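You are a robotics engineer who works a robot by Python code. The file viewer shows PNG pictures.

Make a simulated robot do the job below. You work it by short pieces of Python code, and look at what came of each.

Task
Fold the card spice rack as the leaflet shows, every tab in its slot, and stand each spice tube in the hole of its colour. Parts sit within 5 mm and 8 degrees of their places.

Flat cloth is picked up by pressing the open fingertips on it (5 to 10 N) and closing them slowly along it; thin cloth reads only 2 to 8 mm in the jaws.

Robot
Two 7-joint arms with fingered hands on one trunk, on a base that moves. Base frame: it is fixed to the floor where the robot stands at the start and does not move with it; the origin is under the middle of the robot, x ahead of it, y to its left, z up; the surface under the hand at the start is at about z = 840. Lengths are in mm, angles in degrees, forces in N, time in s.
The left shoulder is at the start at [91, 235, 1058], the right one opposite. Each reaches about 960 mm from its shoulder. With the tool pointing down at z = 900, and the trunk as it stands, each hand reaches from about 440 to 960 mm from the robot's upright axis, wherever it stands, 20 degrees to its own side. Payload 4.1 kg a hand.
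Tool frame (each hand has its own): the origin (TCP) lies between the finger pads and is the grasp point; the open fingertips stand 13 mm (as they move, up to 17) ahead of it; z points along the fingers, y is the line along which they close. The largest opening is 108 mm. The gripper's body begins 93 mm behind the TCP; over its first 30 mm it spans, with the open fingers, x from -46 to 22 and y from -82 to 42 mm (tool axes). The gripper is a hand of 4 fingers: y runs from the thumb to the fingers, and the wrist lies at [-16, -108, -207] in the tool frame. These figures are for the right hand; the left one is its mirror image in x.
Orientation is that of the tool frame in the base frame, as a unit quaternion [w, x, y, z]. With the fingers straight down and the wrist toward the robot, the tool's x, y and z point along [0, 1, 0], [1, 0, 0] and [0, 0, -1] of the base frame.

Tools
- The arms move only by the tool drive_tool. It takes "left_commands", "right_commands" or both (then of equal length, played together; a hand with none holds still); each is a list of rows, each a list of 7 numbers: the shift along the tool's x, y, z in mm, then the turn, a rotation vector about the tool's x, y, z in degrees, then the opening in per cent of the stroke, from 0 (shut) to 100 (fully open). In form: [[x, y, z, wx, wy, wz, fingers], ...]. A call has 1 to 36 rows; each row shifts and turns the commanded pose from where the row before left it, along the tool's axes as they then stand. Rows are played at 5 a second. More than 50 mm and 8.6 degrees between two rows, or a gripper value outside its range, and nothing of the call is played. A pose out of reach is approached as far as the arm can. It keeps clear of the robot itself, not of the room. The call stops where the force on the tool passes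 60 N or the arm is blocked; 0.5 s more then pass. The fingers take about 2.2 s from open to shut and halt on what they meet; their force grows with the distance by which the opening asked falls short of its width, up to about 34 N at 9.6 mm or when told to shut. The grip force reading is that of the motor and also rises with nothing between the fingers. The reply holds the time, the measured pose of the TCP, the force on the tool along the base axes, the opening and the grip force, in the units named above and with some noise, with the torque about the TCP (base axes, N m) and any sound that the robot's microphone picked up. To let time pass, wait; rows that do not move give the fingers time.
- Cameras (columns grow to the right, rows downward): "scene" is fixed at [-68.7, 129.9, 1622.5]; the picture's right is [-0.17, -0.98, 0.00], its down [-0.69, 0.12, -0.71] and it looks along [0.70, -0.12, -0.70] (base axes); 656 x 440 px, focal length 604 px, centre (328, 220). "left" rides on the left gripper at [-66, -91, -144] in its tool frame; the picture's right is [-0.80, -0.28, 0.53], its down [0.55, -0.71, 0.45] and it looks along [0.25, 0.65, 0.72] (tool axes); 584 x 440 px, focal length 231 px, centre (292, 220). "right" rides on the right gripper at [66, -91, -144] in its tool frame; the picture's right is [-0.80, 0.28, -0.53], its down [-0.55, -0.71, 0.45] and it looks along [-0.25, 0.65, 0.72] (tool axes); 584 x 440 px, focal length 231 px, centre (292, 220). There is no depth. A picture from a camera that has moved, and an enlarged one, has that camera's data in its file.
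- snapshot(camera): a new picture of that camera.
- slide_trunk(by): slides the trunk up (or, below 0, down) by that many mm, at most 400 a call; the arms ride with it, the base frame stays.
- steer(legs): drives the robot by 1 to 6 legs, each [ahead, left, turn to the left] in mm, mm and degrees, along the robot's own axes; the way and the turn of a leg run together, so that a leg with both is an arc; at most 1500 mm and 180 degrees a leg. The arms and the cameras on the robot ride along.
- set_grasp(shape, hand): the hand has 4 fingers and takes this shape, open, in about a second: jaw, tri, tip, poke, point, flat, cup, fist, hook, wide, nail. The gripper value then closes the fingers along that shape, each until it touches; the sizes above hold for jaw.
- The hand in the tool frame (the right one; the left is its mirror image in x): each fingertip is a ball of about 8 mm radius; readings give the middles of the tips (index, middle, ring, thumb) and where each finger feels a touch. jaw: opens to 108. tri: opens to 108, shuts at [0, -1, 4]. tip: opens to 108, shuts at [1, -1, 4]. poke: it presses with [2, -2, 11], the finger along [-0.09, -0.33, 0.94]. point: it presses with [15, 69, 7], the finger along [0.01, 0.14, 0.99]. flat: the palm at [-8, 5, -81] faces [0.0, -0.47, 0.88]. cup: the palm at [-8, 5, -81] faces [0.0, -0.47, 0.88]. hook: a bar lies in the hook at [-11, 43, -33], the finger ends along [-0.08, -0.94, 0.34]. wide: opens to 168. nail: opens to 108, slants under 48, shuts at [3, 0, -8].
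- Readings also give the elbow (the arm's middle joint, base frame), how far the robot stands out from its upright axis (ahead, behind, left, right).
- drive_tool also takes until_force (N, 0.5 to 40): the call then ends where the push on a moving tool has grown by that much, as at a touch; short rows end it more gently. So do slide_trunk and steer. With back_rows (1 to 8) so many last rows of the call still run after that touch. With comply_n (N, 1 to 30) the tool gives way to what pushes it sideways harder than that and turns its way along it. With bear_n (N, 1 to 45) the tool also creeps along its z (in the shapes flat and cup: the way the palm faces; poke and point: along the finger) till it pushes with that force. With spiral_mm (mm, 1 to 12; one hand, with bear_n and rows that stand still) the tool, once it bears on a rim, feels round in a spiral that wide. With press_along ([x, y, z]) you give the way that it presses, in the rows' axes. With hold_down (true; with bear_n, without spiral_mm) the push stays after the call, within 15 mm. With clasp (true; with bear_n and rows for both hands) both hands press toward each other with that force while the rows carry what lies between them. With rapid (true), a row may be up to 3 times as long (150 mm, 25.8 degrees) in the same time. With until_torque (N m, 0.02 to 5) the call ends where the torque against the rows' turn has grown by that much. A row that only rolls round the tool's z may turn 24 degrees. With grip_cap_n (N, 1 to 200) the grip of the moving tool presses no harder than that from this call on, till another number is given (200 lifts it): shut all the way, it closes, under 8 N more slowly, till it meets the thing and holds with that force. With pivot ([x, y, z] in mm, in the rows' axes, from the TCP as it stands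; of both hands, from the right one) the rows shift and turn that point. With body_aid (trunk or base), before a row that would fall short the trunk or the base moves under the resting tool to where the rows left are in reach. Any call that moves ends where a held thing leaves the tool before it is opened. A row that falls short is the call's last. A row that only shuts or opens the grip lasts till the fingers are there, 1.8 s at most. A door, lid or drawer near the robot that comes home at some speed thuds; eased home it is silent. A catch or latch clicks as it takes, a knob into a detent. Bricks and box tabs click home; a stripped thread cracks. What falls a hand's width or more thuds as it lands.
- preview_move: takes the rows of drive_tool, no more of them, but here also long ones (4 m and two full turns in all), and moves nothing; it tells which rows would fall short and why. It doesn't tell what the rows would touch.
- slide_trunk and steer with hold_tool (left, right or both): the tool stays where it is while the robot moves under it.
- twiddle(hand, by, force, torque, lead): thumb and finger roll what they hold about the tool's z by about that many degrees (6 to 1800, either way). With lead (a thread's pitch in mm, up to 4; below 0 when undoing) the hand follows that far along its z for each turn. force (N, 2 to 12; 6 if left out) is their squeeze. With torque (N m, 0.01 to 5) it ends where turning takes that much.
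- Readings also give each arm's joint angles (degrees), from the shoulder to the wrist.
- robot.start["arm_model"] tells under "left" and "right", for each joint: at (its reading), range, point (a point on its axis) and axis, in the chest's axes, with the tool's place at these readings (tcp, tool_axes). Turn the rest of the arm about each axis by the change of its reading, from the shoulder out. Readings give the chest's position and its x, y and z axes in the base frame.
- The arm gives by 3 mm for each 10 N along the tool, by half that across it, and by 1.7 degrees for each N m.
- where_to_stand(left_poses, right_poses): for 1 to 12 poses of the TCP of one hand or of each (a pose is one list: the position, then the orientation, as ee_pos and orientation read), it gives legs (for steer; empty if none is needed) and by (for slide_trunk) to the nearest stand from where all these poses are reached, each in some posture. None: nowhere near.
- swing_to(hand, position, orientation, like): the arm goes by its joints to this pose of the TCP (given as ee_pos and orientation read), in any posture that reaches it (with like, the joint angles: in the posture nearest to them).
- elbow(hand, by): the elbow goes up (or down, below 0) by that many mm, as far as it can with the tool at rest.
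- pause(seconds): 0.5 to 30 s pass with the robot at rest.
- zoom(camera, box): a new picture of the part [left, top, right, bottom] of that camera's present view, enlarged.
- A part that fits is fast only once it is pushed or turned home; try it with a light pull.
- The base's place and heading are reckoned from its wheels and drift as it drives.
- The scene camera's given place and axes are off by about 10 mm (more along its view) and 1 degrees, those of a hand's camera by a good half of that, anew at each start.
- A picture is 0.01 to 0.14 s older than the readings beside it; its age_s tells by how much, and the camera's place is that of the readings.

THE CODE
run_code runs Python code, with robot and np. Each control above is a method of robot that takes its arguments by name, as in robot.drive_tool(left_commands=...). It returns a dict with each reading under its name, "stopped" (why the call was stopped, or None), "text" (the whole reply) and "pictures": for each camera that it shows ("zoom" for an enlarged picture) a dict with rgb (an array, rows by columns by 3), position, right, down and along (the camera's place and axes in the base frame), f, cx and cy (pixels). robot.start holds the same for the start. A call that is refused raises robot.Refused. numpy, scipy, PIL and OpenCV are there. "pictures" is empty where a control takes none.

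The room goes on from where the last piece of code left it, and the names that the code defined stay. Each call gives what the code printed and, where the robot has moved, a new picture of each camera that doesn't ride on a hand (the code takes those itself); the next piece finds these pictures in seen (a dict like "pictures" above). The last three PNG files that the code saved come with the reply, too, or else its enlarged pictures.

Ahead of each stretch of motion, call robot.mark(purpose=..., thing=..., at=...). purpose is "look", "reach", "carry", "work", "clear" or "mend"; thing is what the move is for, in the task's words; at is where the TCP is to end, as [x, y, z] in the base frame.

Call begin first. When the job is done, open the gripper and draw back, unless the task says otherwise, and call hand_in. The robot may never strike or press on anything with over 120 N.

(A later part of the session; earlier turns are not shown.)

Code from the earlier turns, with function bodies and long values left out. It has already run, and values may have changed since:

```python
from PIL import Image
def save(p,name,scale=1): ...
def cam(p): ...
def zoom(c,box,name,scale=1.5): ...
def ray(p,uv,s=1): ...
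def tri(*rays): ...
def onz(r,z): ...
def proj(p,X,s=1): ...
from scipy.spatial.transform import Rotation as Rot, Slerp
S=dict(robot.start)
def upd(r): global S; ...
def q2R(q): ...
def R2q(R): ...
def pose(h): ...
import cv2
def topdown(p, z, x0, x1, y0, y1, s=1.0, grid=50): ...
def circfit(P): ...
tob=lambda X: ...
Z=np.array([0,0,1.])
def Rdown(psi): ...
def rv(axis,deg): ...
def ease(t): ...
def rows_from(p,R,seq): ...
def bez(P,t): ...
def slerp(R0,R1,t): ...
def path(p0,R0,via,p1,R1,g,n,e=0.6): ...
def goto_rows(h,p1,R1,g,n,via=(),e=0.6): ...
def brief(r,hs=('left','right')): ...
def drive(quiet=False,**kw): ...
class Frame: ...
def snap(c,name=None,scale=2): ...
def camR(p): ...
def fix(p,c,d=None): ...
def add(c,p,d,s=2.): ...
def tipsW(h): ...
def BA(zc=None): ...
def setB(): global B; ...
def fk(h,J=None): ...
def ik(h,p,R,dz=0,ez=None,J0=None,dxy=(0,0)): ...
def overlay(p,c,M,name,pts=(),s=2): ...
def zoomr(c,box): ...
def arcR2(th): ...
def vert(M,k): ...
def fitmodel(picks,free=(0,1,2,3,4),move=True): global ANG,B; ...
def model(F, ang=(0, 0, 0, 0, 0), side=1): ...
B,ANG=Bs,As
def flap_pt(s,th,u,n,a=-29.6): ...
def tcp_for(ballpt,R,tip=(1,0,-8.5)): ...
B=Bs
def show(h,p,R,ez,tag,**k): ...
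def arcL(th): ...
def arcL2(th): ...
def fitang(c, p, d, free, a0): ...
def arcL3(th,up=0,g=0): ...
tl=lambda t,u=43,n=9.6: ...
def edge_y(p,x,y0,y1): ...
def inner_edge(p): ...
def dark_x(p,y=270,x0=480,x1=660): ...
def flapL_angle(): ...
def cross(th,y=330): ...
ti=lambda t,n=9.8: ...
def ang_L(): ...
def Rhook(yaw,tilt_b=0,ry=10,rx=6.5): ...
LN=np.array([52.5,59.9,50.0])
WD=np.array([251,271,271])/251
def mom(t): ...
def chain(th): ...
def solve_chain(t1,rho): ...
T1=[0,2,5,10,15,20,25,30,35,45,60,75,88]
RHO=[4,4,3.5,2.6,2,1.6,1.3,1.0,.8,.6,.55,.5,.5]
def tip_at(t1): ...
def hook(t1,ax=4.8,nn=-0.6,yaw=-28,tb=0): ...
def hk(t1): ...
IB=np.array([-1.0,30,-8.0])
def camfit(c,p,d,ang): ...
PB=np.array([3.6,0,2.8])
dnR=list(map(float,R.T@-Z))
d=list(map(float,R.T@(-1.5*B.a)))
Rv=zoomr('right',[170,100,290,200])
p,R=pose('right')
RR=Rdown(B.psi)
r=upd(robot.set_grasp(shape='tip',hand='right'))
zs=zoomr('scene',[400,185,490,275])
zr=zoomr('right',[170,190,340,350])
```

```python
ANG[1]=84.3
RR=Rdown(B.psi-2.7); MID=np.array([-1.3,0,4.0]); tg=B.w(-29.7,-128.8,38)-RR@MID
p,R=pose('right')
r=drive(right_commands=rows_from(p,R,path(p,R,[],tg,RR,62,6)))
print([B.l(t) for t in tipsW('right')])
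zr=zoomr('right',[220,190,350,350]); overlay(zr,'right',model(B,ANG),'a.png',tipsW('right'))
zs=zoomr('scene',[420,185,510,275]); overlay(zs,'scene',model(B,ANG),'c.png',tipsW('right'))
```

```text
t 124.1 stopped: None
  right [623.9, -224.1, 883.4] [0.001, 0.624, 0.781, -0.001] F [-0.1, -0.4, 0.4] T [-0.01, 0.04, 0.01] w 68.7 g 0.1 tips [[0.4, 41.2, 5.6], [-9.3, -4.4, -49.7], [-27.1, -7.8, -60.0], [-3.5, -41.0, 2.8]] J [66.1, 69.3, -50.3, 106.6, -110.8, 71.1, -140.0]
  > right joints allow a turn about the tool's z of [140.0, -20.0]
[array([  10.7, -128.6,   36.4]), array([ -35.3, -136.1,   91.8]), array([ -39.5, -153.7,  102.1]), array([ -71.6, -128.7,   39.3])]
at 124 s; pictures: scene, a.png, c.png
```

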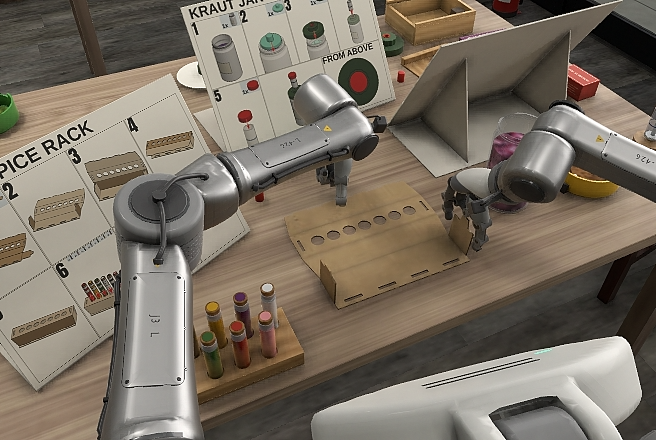

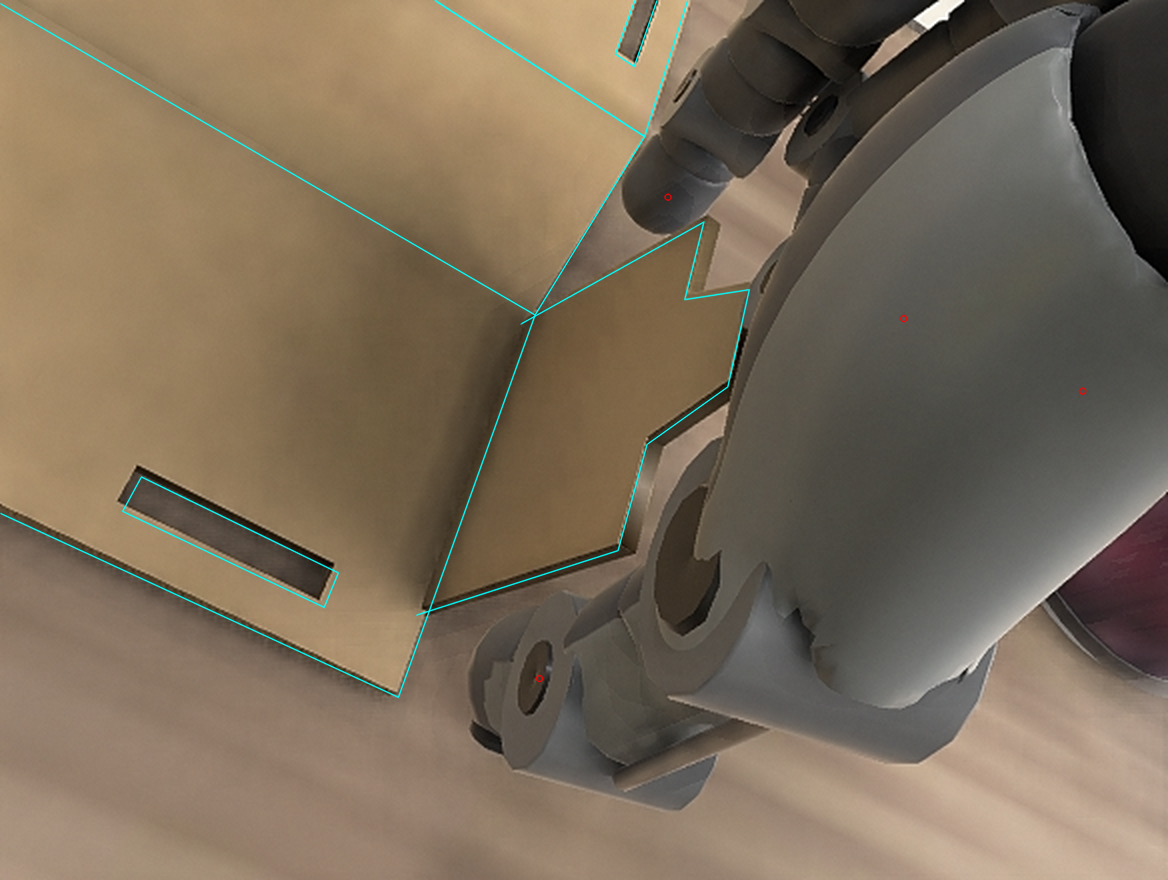

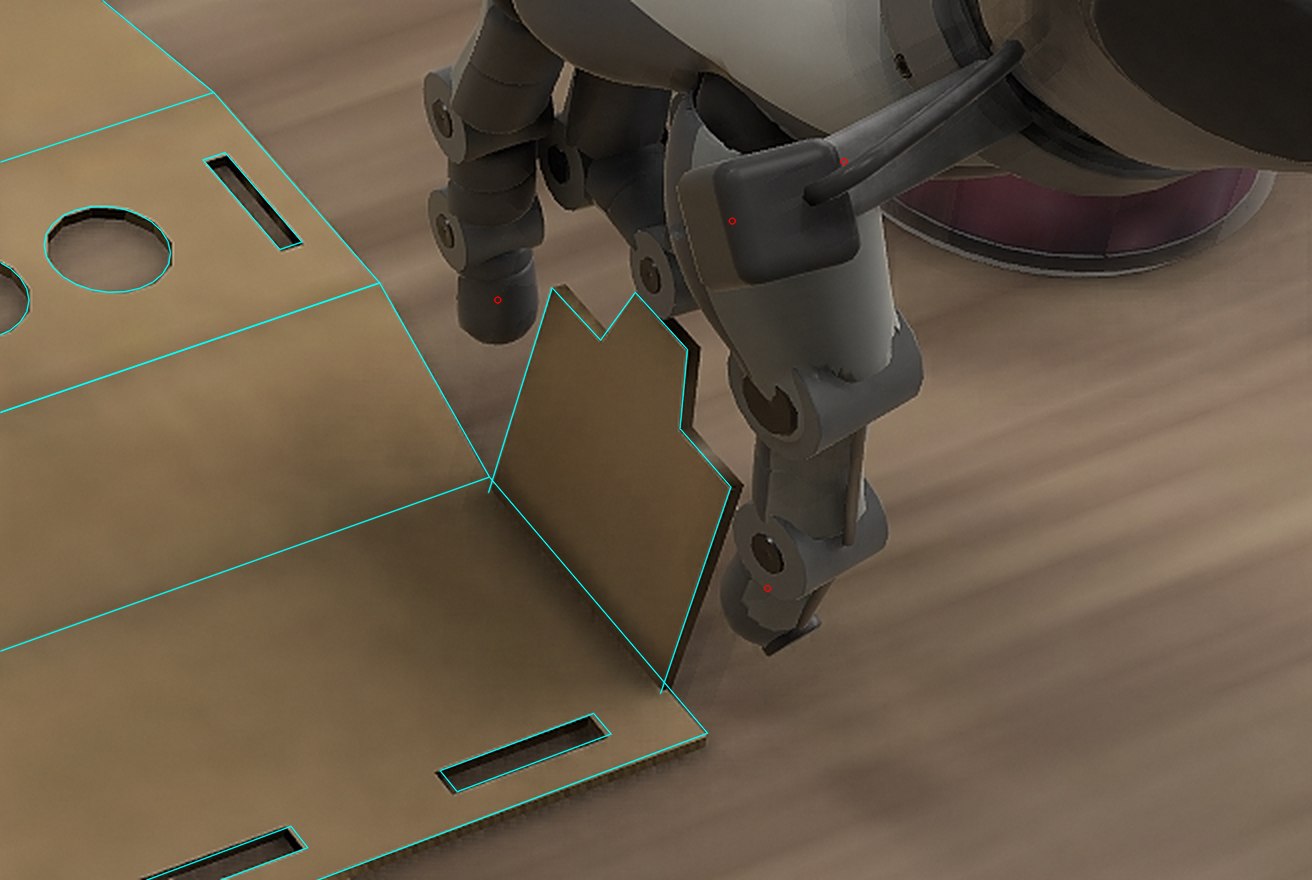

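```python
p,R=pose('right')
r=drive(right_commands=rows_from(p,R,[(p+0.8*B.a,R,0)])+[[0,0,0,0,0,0,0]],grip_cap_n=12)
if 48<S['right_width']<58:
    robot.mark(purpose='work',thing='tip the blank up by its right flap',at=list(B.w(-36,-128,47)))
    pT,RT=pose('right'); piv=B.w(-69.6,0,-1)
    tipR=lambda t:(piv+rv(B.b,-t)@(pT-piv),rv(B.b,-t)@RT,0)
    r=drive(right_commands=rows_from(pT,RT,[tipR(t) for t in(1.5,3.5,5.5,7,8)]))
    print(S['left_ft_force'])
Rv=zoomr('right',[150,20,330,160]); overlay(Rv,'right',model(B,ANG),'a.png',tipsW('left'))
zs=zoomr('scene',[275,150,495,315]); overlay(zs,'scene',model(B,ANG),'c.png',tipsW('left'))
zl=zoomr('left',[220,190,360,320]); overlay(zl,'left',model(B,ANG),'b.png',tipsW('left'))
```

```text
t 125.6 stopped: None
  right [624.0, -223.8, 883.2] [0.001, 0.624, 0.781, -0.002] F [0.2, -0.8, 0.0] T [-0.02, 0.0, -0.04] w 38.9 g 12.5 tips [[1.9, 15.8, 1.5], [-9.8, -3.8, -54.8], [-26.4, -8.4, -63.4], [-0.7, -23.1, 1.0]] J [66.1, 69.2, -50.3, 106.5, -110.7, 71.1, -140.1]
  > right joints allow a turn about the tool's z of [140.0, -20.0]
at 127 s; pictures: scene, a.png, c.png, b.png
```

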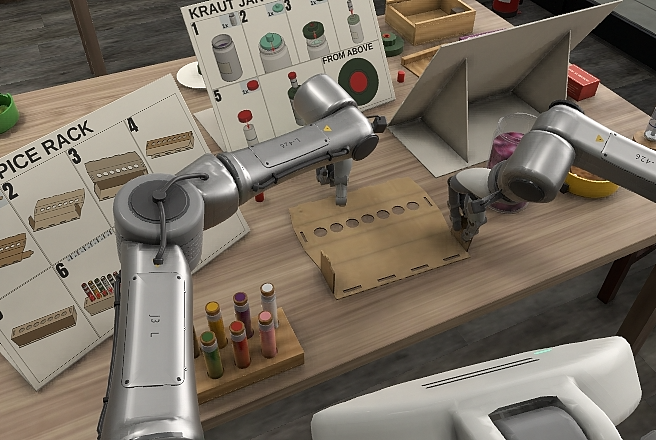

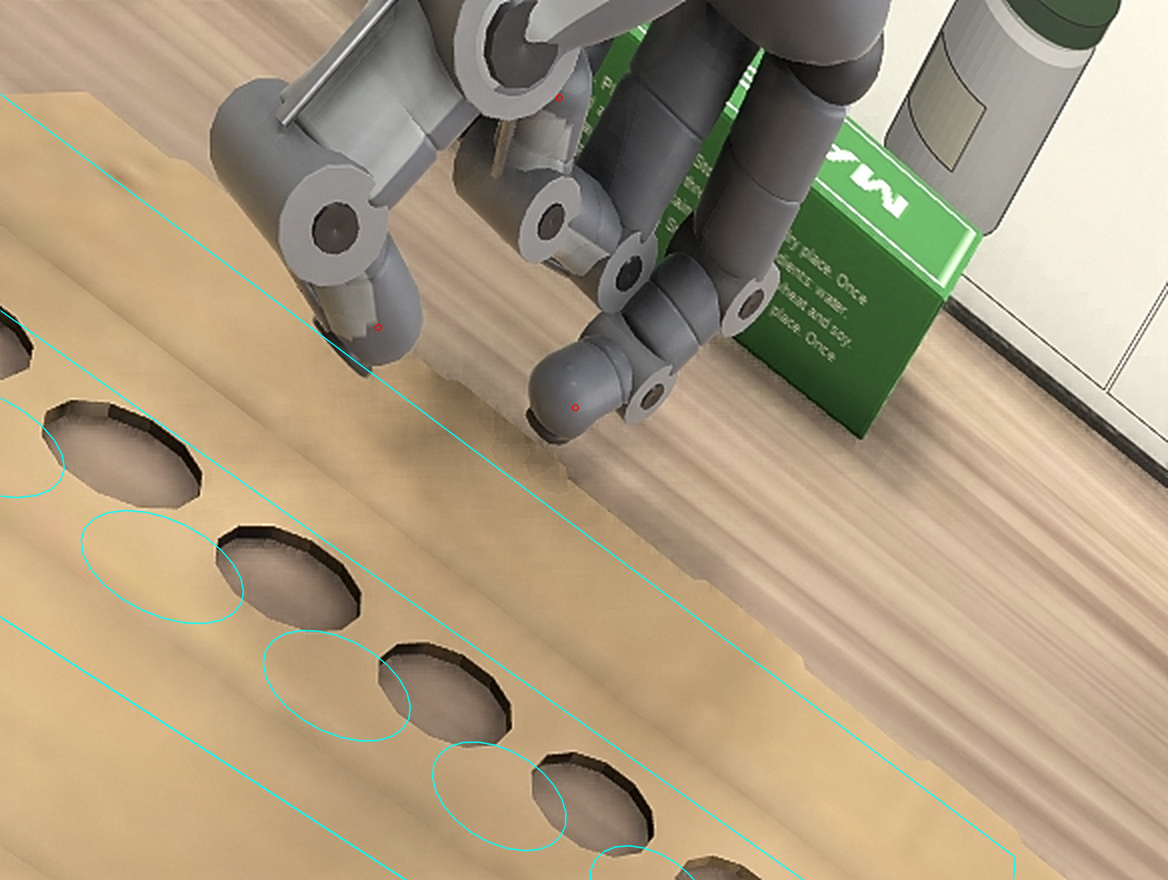

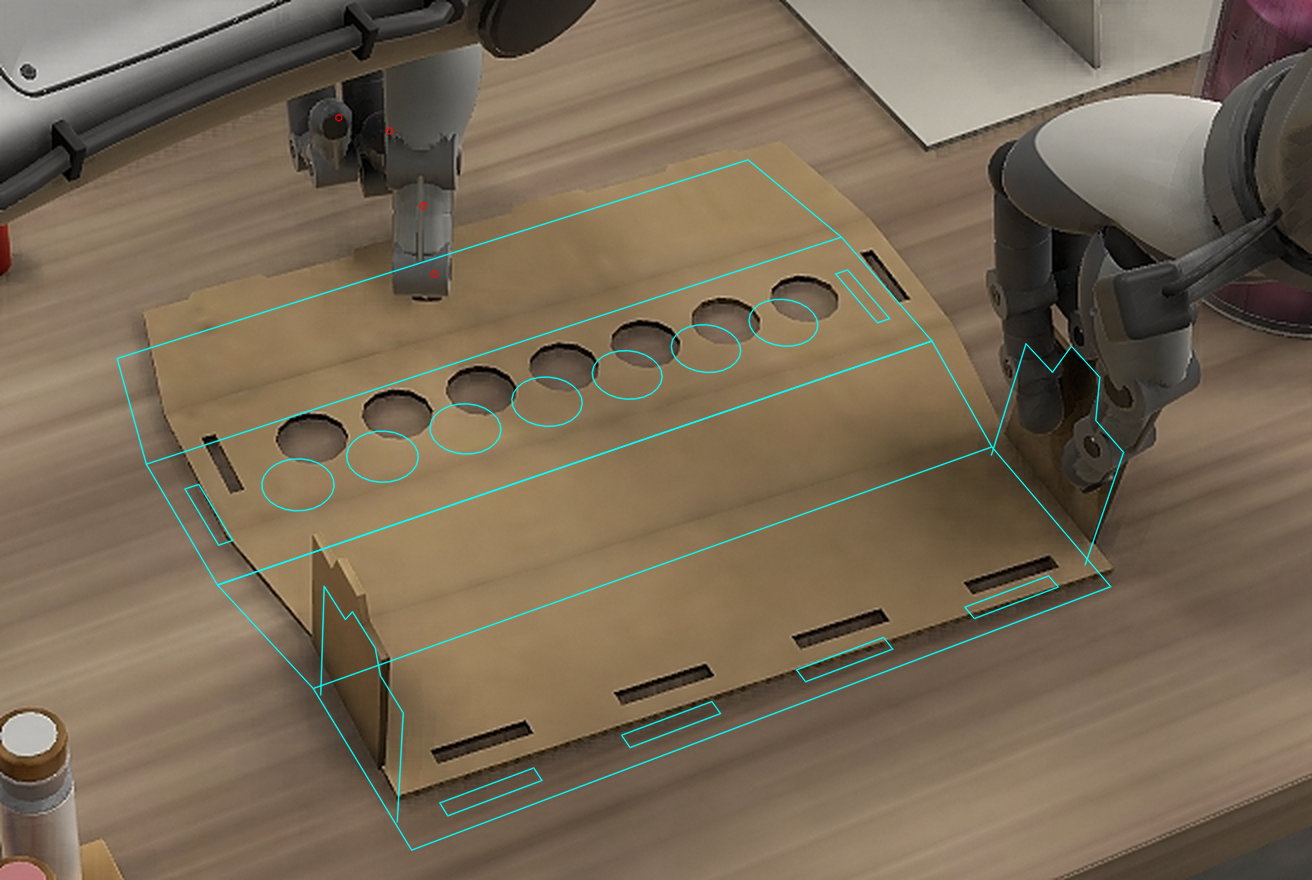

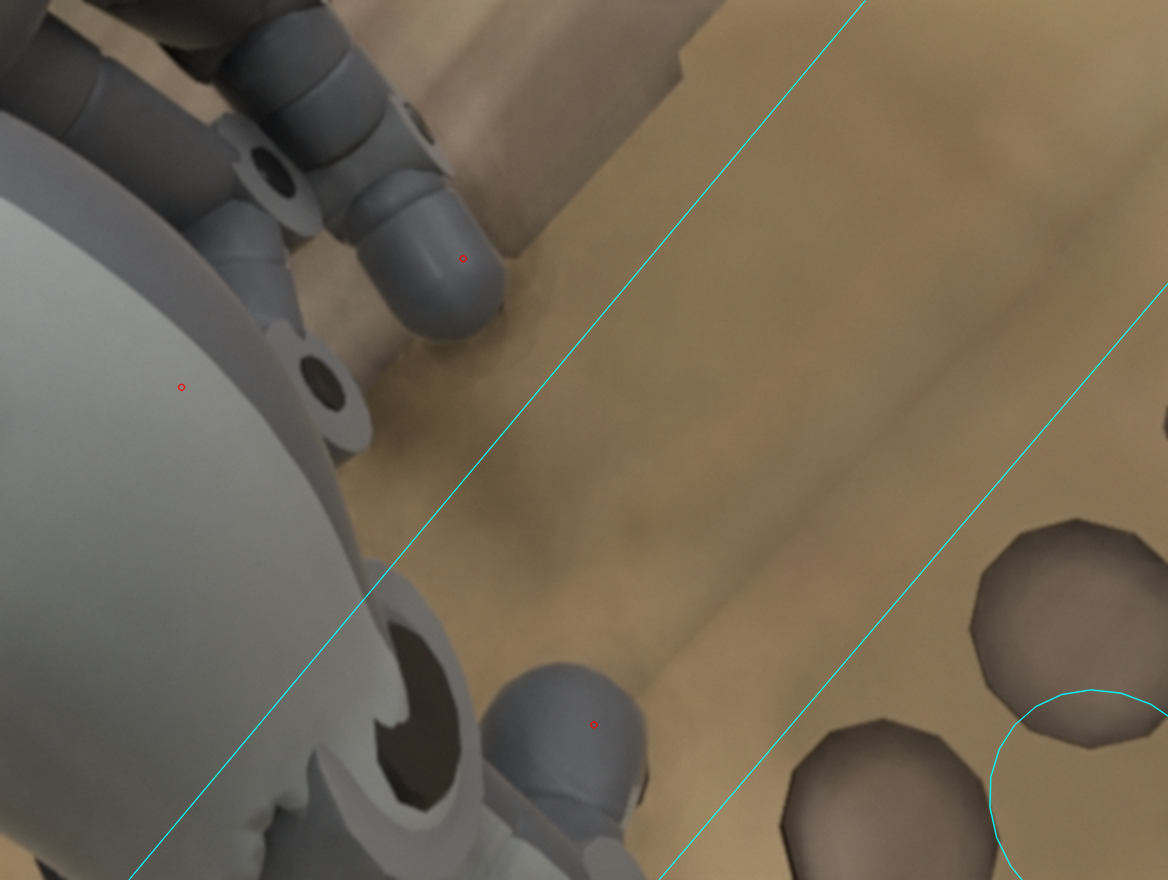

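```python
ANG[2:]=0
fitmodel([('scene',zs,{'FL':(398,795),'FR':(1113,568),'FEl':(143,313),'FEr':(780,143),'H0':(311,438),'H1':(397,413),'H2':(481,390),'H3':(563,367),'H4':(645,343),'H5':(725,320),'H6':(804,298)})],free=())
print([B.l(t) for t in tipsW('right')],[B.l(t) for t in tipsW('left')])
for tilt in(0,-12,12):
  for ez in(1050,1150):
    show('right',B.w(-30,-128,42),rv(B.a,tilt)@Rdown(B.psi-90),ez,'face pinch tilt %d'%tilt)
Rk=Rdown(B.psi-20)@rv([0,1,0],-5)@rv([1,0,0],19)
show('left',B.w(175,62,17)-Rk@IB,Rk,1120,'hook')
```

```text
B [634.5 -98.4 841.3] 12.26 ang [91.5 84.3  0.   0.   0. ] res mm [ 0.1  0.5 -0.4  0.3 -0.  -0.4 -0.1 -0.8  0.3 -0.   0.   0.2 -0.  -0.   0.2 -0.2 -0.   0.1  0.   0.2 -0.   0. ]
[array([ -21.1, -118.3,   40.3]), array([ -40.5, -129.9,   96.7]), array([ -44.9, -146.5,  105.4]), array([ -60. , -121.2,   40.9])] [array([161.8,  19.2,  17.2]), array([149.4,  38. ,  67.4]), array([152.6,  55.4,  76. ]), array([107.5,  38.5,  36.9])]
face pinch tilt 0 right J [  88.5   51.2  -75.    88.3 -110.6  114.   -53.4] err 1.2 elbow [ 426.2 -414.8 1116.4] wrist [ 593.2 -128.8 1090.2]
face pinch tilt 0 right J [  95.    51.6  -85.5   87.9 -104.3  108.   -51.3] err 0.0 elbow [ 423.6 -406.5 1150. ] wrist [ 593.5 -127.6 1090.3]
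face pinch tilt -12 right J [  97.2   46.5  -89.9   88.2 -109.8  114.   -48.2] err 1.5 elbow [ 438.  -373.1 1153.7] wrist [ 584.7  -89.2 1063.3]
face pinch tilt -12 right J [  97.7   46.3  -90.5   88.  -109.5  114.   -48. ] err 0.1 elbow [ 438.3 -371.2 1155.7] wrist [ 584.9  -87.9 1063.3]
face pinch tilt 12 right J [  79.3   53.4  -60.2   87.3 -110.2  114.   -58.6] err 0.5 elbow [ 413.7 -443.4 1074.8] wrist [ 602.9 -172.5 1108.2]
face pinch tilt 12 right J [ 93.7  56.6 -84.4  86.7 -96.5 100.  -55.2] err 0.0 elbow [ 406.5 -436.  1150. ] wrist [ 603.2 -171.9 1108.3]
hook left J [ 96.1  29.4 -87.7  68.3  92.7 -65.8  52.4] err 0.0 elbow [ 470.1  266.1 1120. ] wrist [ 732.1   45.4 1089.1]
at 127 s; pictures: none, as the robot has not moved
```

```python
robot.mark(purpose='mend',thing='grip the right flap by its faces',at=list(B.w(-30,-130,42)))
pl,Rl=pose('left'); pr,Rr=pose('right')
pk=B.w(177,62,18)-Rk@IB
RQ=rv(B.a,6)@Rdown(B.psi-90); pq=B.w(-30,-130,92)
n=16
sl_=path(pl,Rl,[pl+12*Z+14*B.a,pk+10*Z],pk,Rk,41,9); sl_+=[sl_[-1]]*(n-9)
sr_=[(pr+5*B.b+4*Z,Rr,20),(pr+7*B.b+16*Z,Rr,20)]; sr_+=path(sr_[-1][0],Rr,[B.w(-34,-112,95)],pq,RQ,20,n-2,e=0.35)
rl,rr_=rows_from(pl,Rl,sl_),rows_from(pr,Rr,sr_); print(np.abs(np.array(rr_)[:,3:6]).max())
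print(robot.preview_move(left_commands=rl,right_commands=rr_)['text'])
```

```text
7.56335350781538
every row is in reach
left fingertips at the last pose, as now bent (base frame): [[794.0, 0.0, 860.0], [778.0, 17.0, 911.0], [779.0, 35.0, 918.0], [737.0, 11.0, 880.0]]
right fingertips at the last pose, as now bent (base frame): [[636.0, -240.0, 927.0], [624.0, -235.0, 984.0], [606.0, -236.0, 993.0], [630.0, -218.0, 931.0]]
at 127 s; pictures: scene
```

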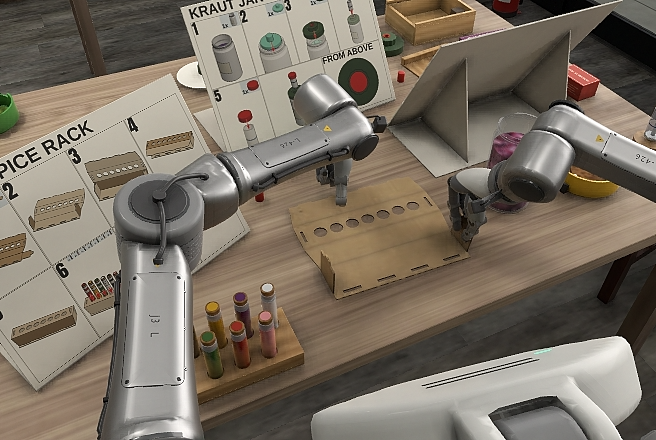

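```python
ps=snap('scene'); overlay(ps,'scene',model(B,ANG),'s.png')
pl=snap('left'); overlay(pl,'left',model(B,ANG),'l.png')
pr=snap('right'); overlay(pr,'right',model(B,ANG),'r.png')
brief(S)
print(B.l(pose('left')[0]),B.l(pose('right')[0]))
print(S['chest position'],S['trunk travel left (down, up)'],S['stands out'],S['left_elbow'],S['right_elbow'])
```

```text
t 125.6 stopped: None
  left [758.1, -42.3, 860.9] [-0.092, 0.727, 0.665, -0.143] F [-0.4, 0.0, -0.2] T [-0.03, 0.0, 0.03] w 44.5 g 0.1 tips [[-0.5, 29.7, -7.7], [9.6, -3.3, -50.5], [26.4, -8.3, -59.4], [0.8, -31.2, -7.7]] J [94.9, 24.4, -82.5, 66.6, 86.7, -70.5, 59.6]
  right [624.0, -223.8, 883.2] [0.001, 0.624, 0.781, -0.002] F [0.2, -0.8, 0.0] T [-0.02, 0.0, -0.04] w 38.9 g 12.5 tips [[1.9, 15.8, 1.5], [-9.8, -3.8, -54.8], [-26.4, -8.4, -63.4], [-0.7, -23.1, 1.0]] J [66.1, 69.2, -50.3, 106.5, -110.7, 71.1, -140.1]
  > left joints allow a turn about the tool's z of [60.0, -50.0]
  > right joints allow a turn about the tool's z of [140.0, -20.0]
  > taken 
  > left_mean force [0.29, 0.08, -0.18]
  > left_still pressing with 11
  > left_touch [[-4.5, 24.9, 1.4], None, None, None]
  > right_mean force [-0.44, -0.22, 3.12]
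  > the left forearm leant on something, up to 18 N 
  > right_touch [[2.7, 1.7, 8.0], None, None, None]
  > stopped in row 4 (right hand) the held thing left the tool; the commanded pose is now the measured one
  > right_still pressing with 7
[132.7  28.6  19.6] [ -36.9 -120.3   41.9]
[4.2, -1.0, 1041.6] [-552.0, 388.0] [835.0, 289.0, 317.0, 612.0] [474.7, 235.7, 1103.7] [330.7, -534.0, 1062.7]
at 127 s; pictures: s.png, l.png, r.png
```

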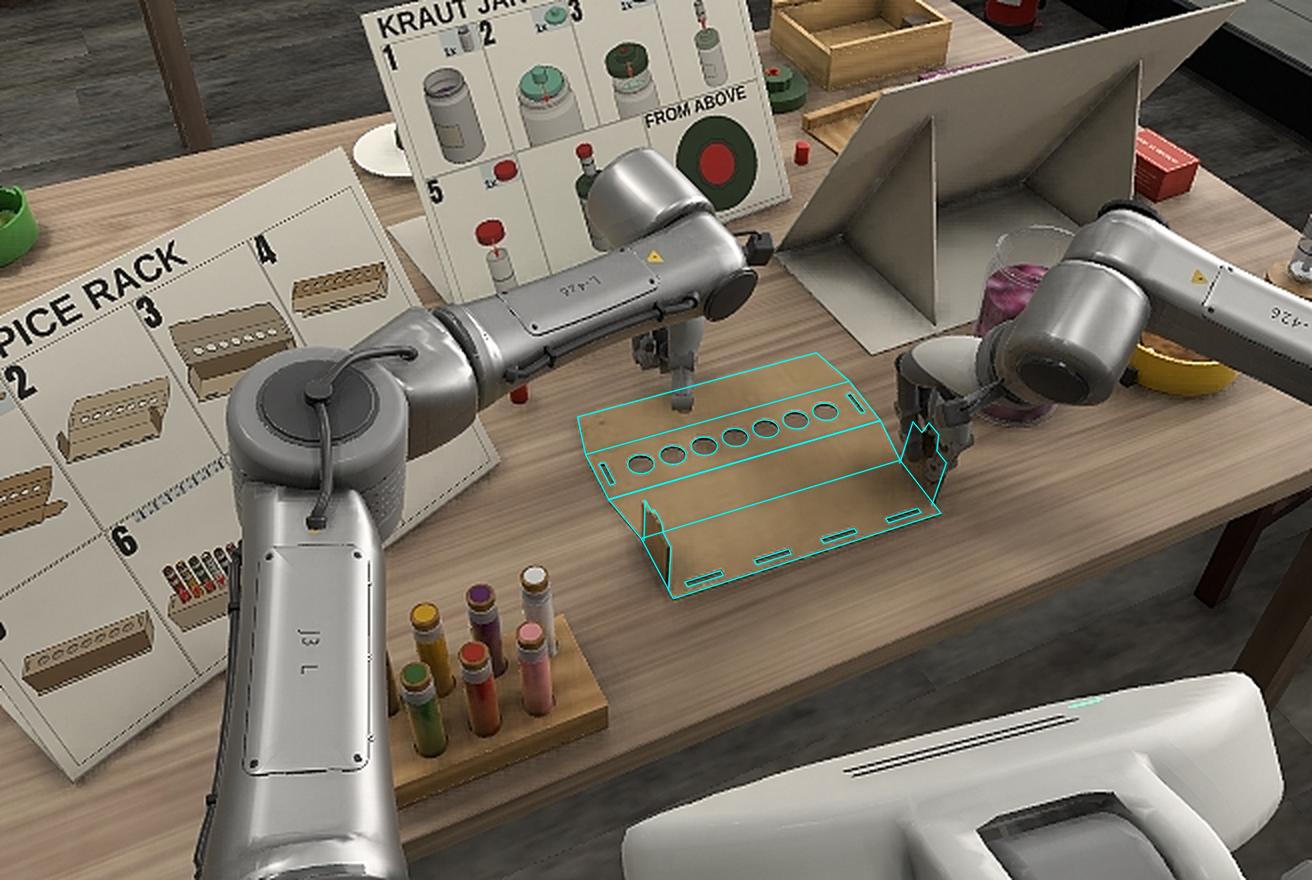

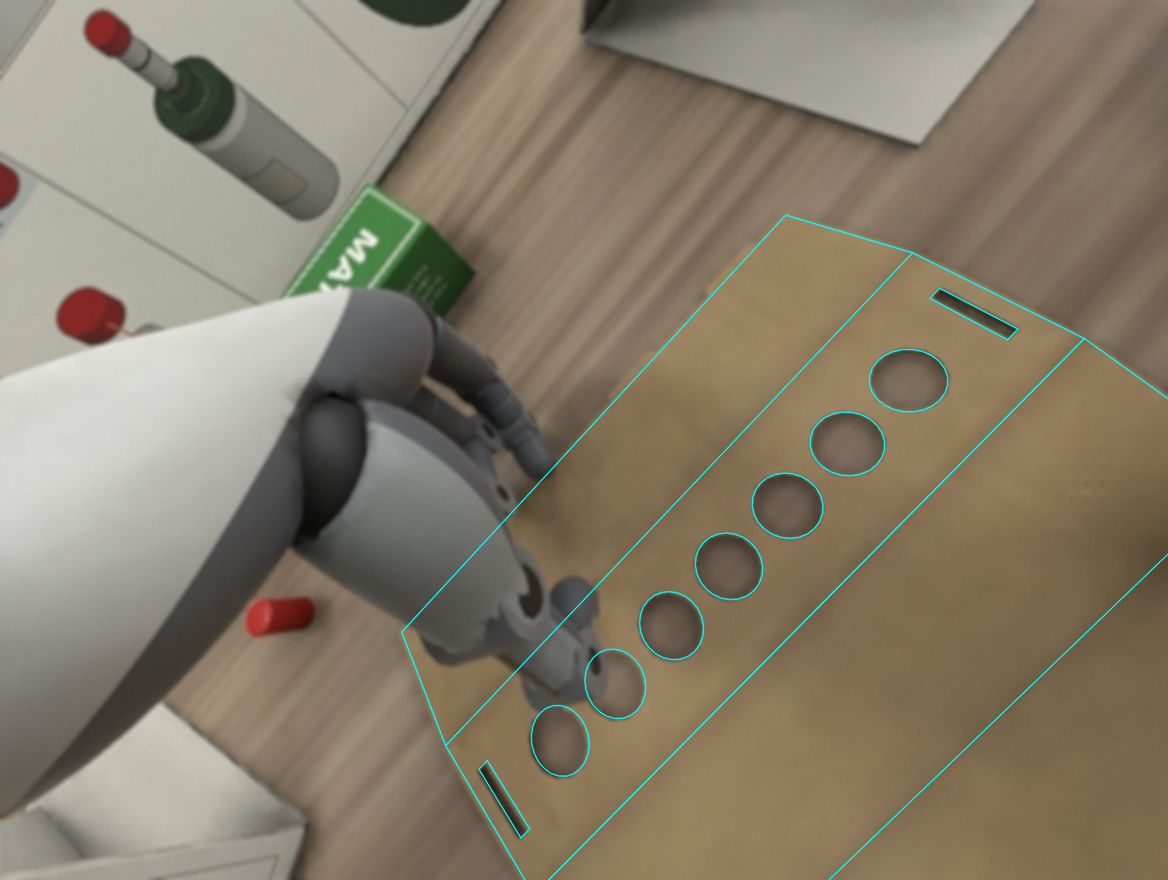

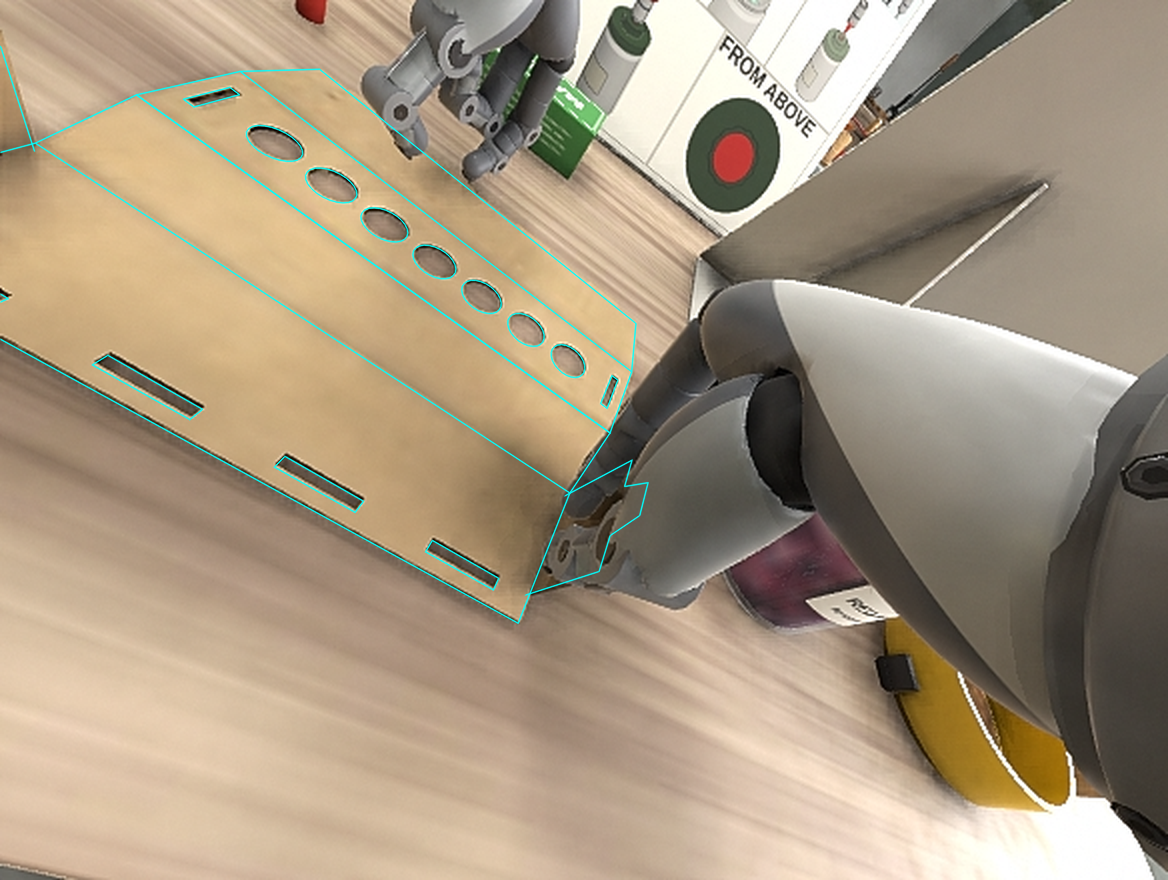

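```python
np.set_printoptions(precision=1,suppress=True,linewidth=170)
def trace(h,rows,pt=(0,0,0)):
    p,R=pose(h); o=[]
    for r in rows:
        p=p+R@np.array(r[:3]); R=R@Rot.from_rotvec(np.radians(r[3:6])).as_matrix(); o.append(np.r_[B.l(p+R@np.array(pt,float)),r[6]])
    return np.array(o)
print(trace('left',rl,IB)); print(trace('right',rr_))
print(LN,WD,T1,RHO)
for t in (5,10,20,30,40,50,60,70,80): print(t,tip_at(t)[0],np.degrees(tip_at(t)[1]).round(1),tip_at(t)[2])
z=zoom('right',[170,0,290,100],'z1.png')
z=zoom('scene',[420,170,510,260],'z2.png')
```

```text
[[164.6  19.1  19.6  41. ]
 [167.9  21.6  22.3  41. ]
 [171.2  27.3  24.6  41. ]
 [173.8  35.6  25.9  41. ]
 [175.6  45.   25.8  41. ]
 [176.5  53.4  24.4  41. ]
 [176.9  59.   22.2  41. ]
 [177.   61.6  19.8  41. ]
 [177.   62.   18.   41. ]
 [177.   62.   18.   41. ]
 [177.   62.   18.   41. ]
 [177.   62.   18.   41. ]
 [177.   62.   18.   41. ]
 [177.   62.   18.   41. ]
 [177.   62.   18.   41. ]
 [177.   62.   18.   41. ]]
[[ -36.9 -115.3   45.9   20. ]
 [ -36.9 -113.3   57.9   20. ]
 [ -36.6 -113.2   61.6   20. ]
 [ -36.2 -113.2   65.7   20. ]
 [ -35.8 -113.5   70.    20. ]
 [ -35.3 -113.9   74.2   20. ]
 [ -34.8 -114.6   78.2   20. ]
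 [ -34.3 -115.6   81.8   20. ]
 [ -33.7 -116.8   85.    20. ]
 [ -33.1 -118.4   87.5   20. ]
 [ -32.5 -120.1   89.5   20. ]
 [ -32.  -122.1   90.9   20. ]
 [ -31.4 -124.1   91.8   20. ]
 [ -30.9 -126.2   92.2   20. ]
 [ -30.4 -128.2   92.2   20. ]
 [ -30.  -130.    92.    20. ]]
[52.5 59.9 50. ] [1.  1.1 1.1] [0, 2, 5, 10, 15, 20, 25, 30, 35, 45, 60, 75, 88] [4, 4, 3.5, 2.6, 2, 1.6, 1.3, 1.0, 0.8, 0.6, 0.55, 0.5, 0.5]
5 [161.2  19.3] 7.8 [5.  2.6 0.1]
10 [156.5  42.1] 18.6 [10.   6.5  2.1]
20 [135.1  86.3] 42.3 [20.  15.4  6.9]
30 [100.3 120.8] 66.3 [30.  24.6 11.8]
40 [ 70.1 138.7] 81.3 [40.  28.1 13.2]
50 [ 46.3 148.7] 90.3 [50.  27.6 12.7]
60 [ 18.2 154.4] 101.3 [60.  28.3 13. ]
70 [-10.3 154.8] 112.3 [70.  29.  13.3]
80 [-38.9 149.7] 123.6 [80.  29.9 13.8]
at 127 s; pictures: z1.png, z2.png
```

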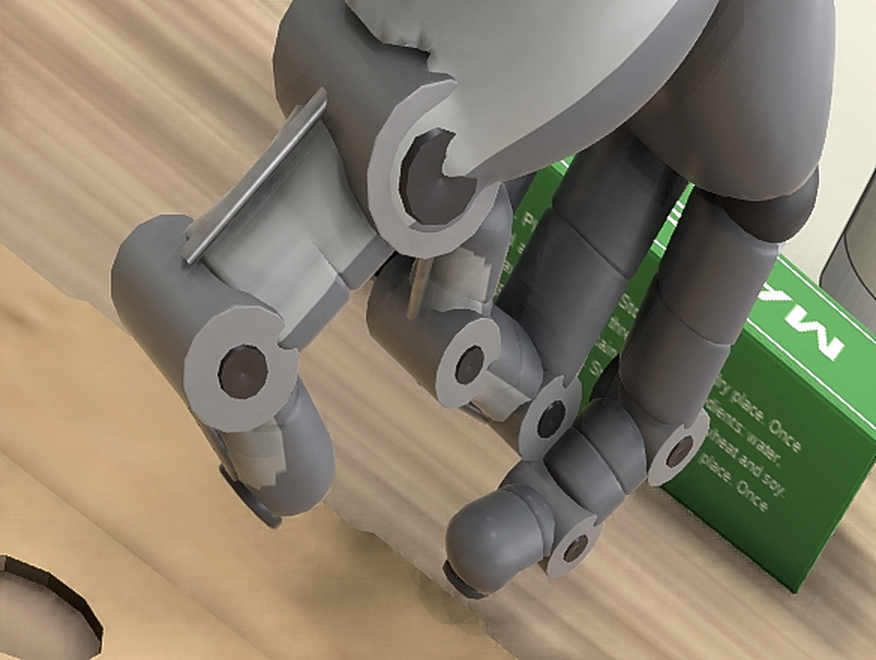

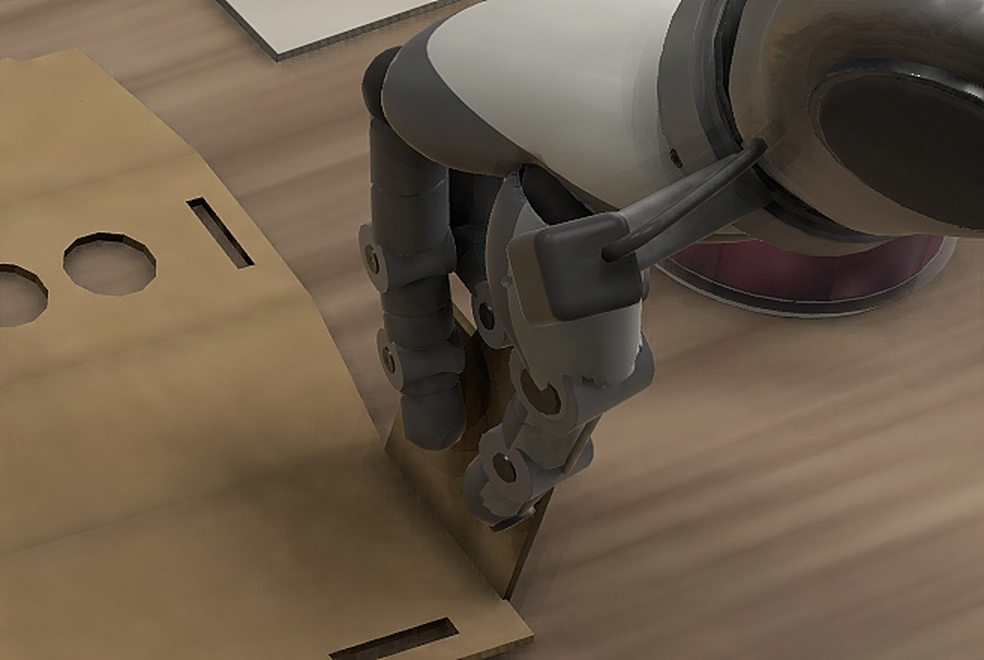

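```python
robot.mark(purpose='mend',thing='right end flap of the card rack',at=B.w(-30,-130,92).tolist())
r=drive(left_commands=rl[:16],right_commands=rr_[:16])
r=upd(robot.set_grasp(shape='tri',hand='right')); brief(r,['right'])
print([B.l(t) for t in tipsW('right')]); print([B.l(t) for t in tipsW('left')])
ps=snap('scene'); overlay(ps,'scene',model(B,ANG),'s.png')
pl=snap('left'); overlay(pl,'left',model(B,ANG),'l.png')
pr=snap('right'); overlay(pr,'right',model(B,ANG),'r.png')
```

```text
t 130.3 stopped: None
  left [764.8, 4.8, 861.6] [-0.096, 0.747, 0.642, -0.144] F [0.1, -0.2, 0.2] T [0.0, -0.01, 0.0] w 44.5 g 0.2 tips [[-0.5, 29.7, -7.7], [9.6, -3.3, -50.5], [26.4, -8.3, -59.4], [0.8, -31.2, -7.7]] J [93.5, 29.6, -82.4, 69.2, 88.5, -69.1, 52.9]
  right [633.2, -231.4, 931.4] [-0.053, 0.993, 0.107, -0.004] F [-0.4, 0.7, 0.4] T [-0.02, -0.02, 0.01] w 18.2 g 0.0 tips [[-0.2, 18.0, 4.9], [-8.1, -3.6, -51.7], [-27.2, -7.7, -60.1], [-1.4, -19.0, 2.7]] J [97.6, 56.0, -82.6, 87.4, -98.7, 107.7, -55.2]
  > left joints allow a turn about the tool's z of [60.0, -60.0]
  > right joints allow a turn about the tool's z of [250.0, -100.0]
t 131.2 stopped: None
  right [633.1, -231.3, 931.2] [-0.053, 0.993, 0.107, -0.005] F [0.1, -0.1, 0.8] T [0.01, 0.01, 0.03] w 101.8 g 0.1 tips [[7.9, 59.2, 4.0], [-10.3, 57.7, 4.8], [-27.2, -7.7, -60.1], [-7.3, -59.4, 1.6]] J [97.6, 56.0, -82.5, 87.4, -98.8, 107.7, -55.3]
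[array([ -21.6, -188. ,   79.6]), array([ -39.8, -186.4,   78.9]), array([ -56.9, -128.3,  150.4]), array([-36.9, -70.3,  94.6])]
[array([177.8,  62.2,  17.8]), array([166.8,  81.9,  67.9]), array([171.1,  99.1,  76.4]), array([124.8,  84.8,  37.7])]
at 131 s; pictures: scene, s.png, l.png, r.png
```

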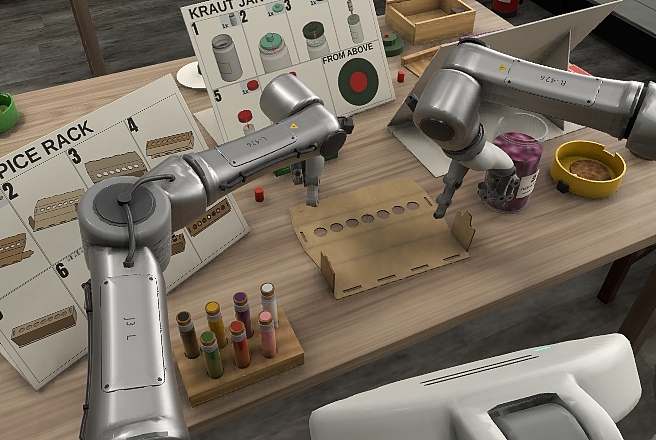

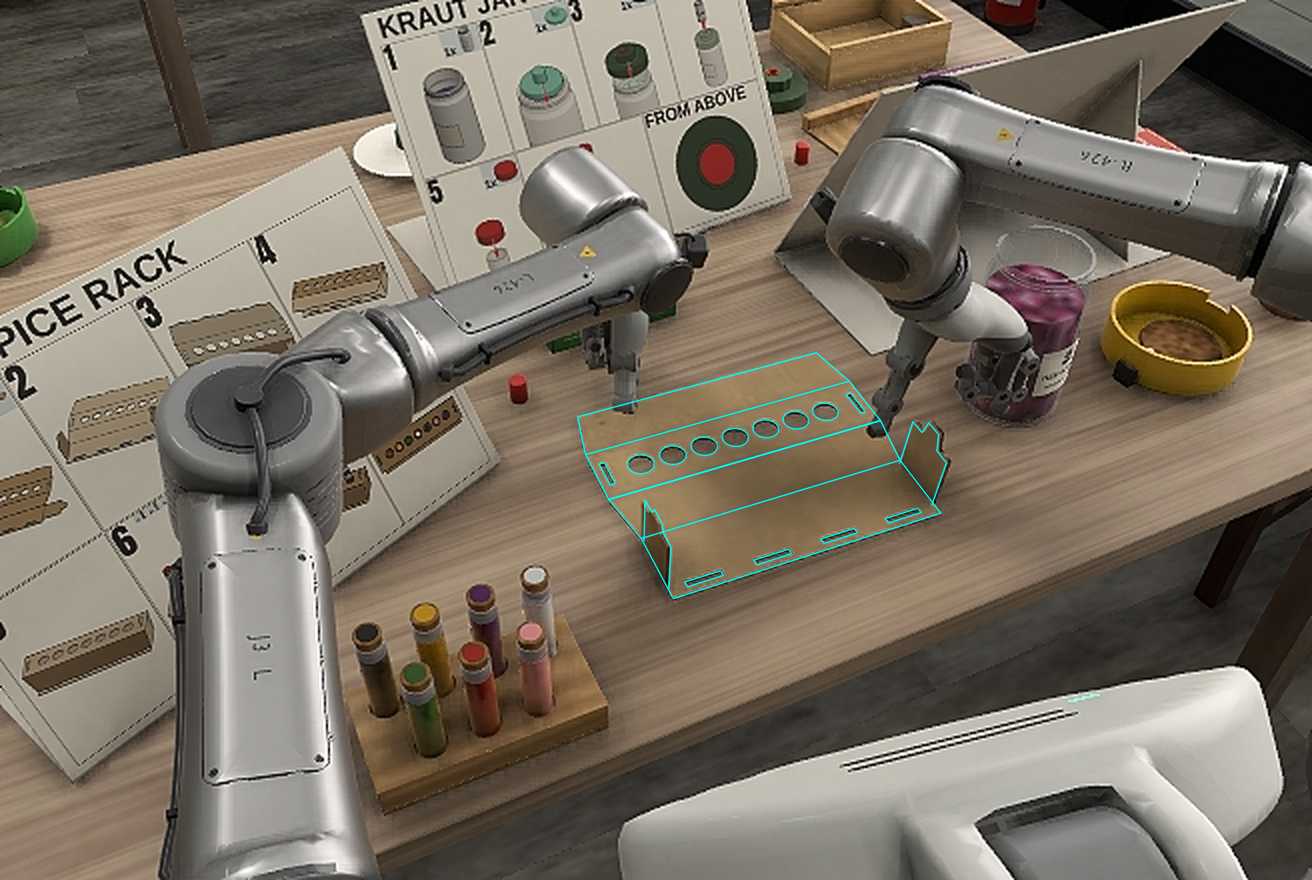

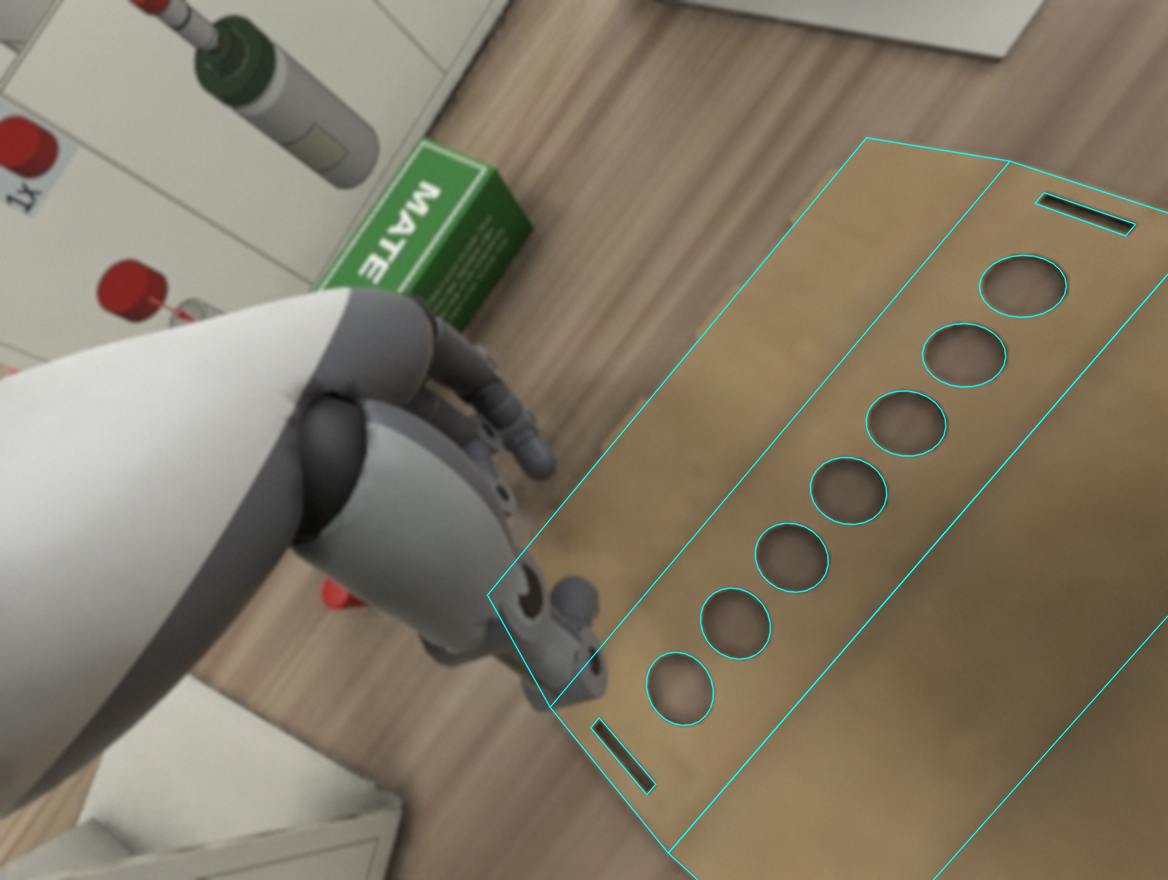

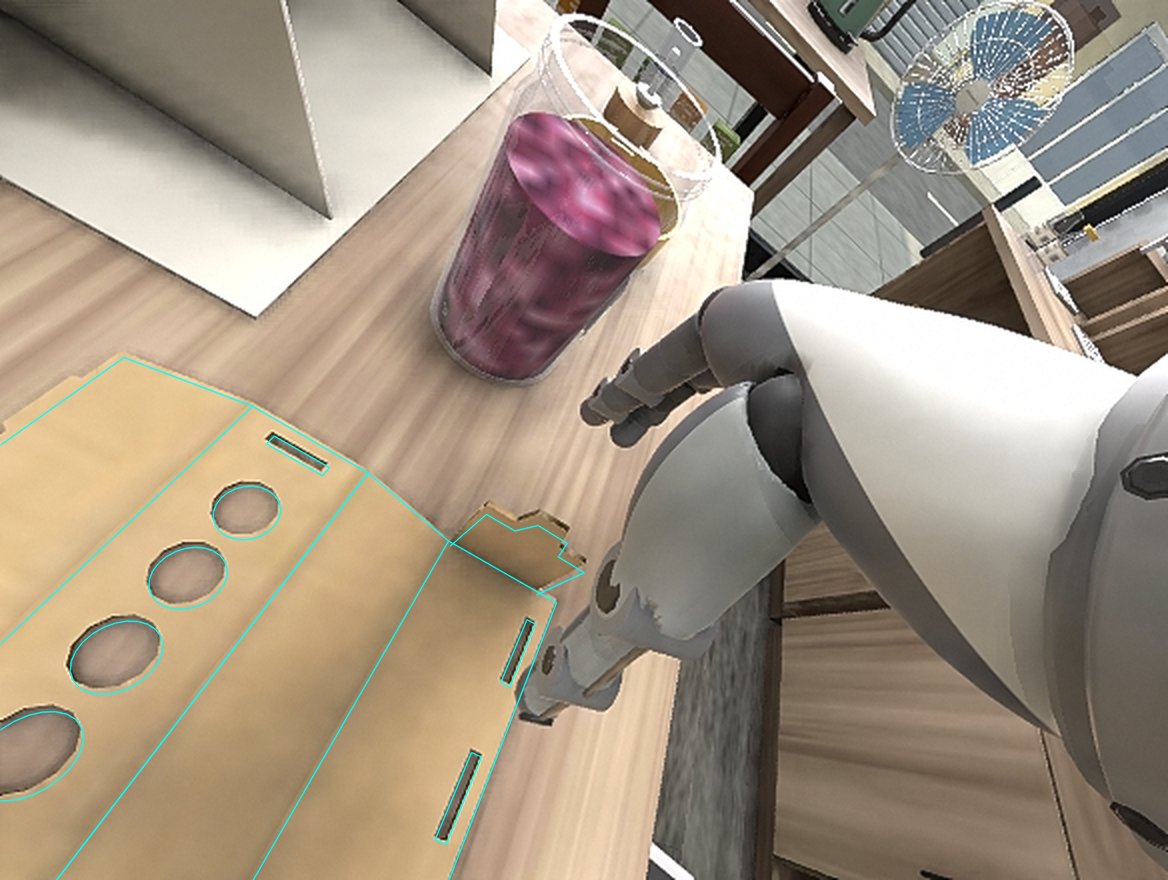

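```python
def ovz(c,box,name,M=None,pts=(),s=1.5):
    z=zoomr(c,box); q=fix(z,c); im=np.array(Image.fromarray(z['rgb'].astype(np.uint8)).resize((int(z['rgb'].shape[1]*s),int(z['rgb'].shape[0]*s)),Image.LANCZOS))
    for k,Pl in (M or {}).items():
        if any((np.array(X)-q['position'])@q['along']<10 for X in Pl): continue
        uv=np.array([proj(q,X,s)-.5 for X in Pl]); cv2.polylines(im,[(uv*16).astype(np.int32)],False,(0,255,255),1,cv2.LINE_AA,4)
    for X in pts:
        uv=proj(q,X,s)-.5; cv2.circle(im,tuple((uv*16).astype(int)),48,(255,0,0),1,cv2.LINE_AA,4)
    Image.fromarray(im).save(name); return z
A=ANG.copy(); A[1]=80
z1=ovz('right',[200,230,320,320],'z1.png',model(B,A),s=2)
z2=ovz('scene',[420,195,500,270],'z2.png',model(B,A),s=2)
print(z1['rgb'].shape,z1['f'],z1['cx'],z1['cy'],z2['rgb'].shape)
```

```text
(440, 584, 3) 1122.9 447.7 -47.7 (440, 656, 3)
at 131 s; pictures: z1.png, z2.png
```

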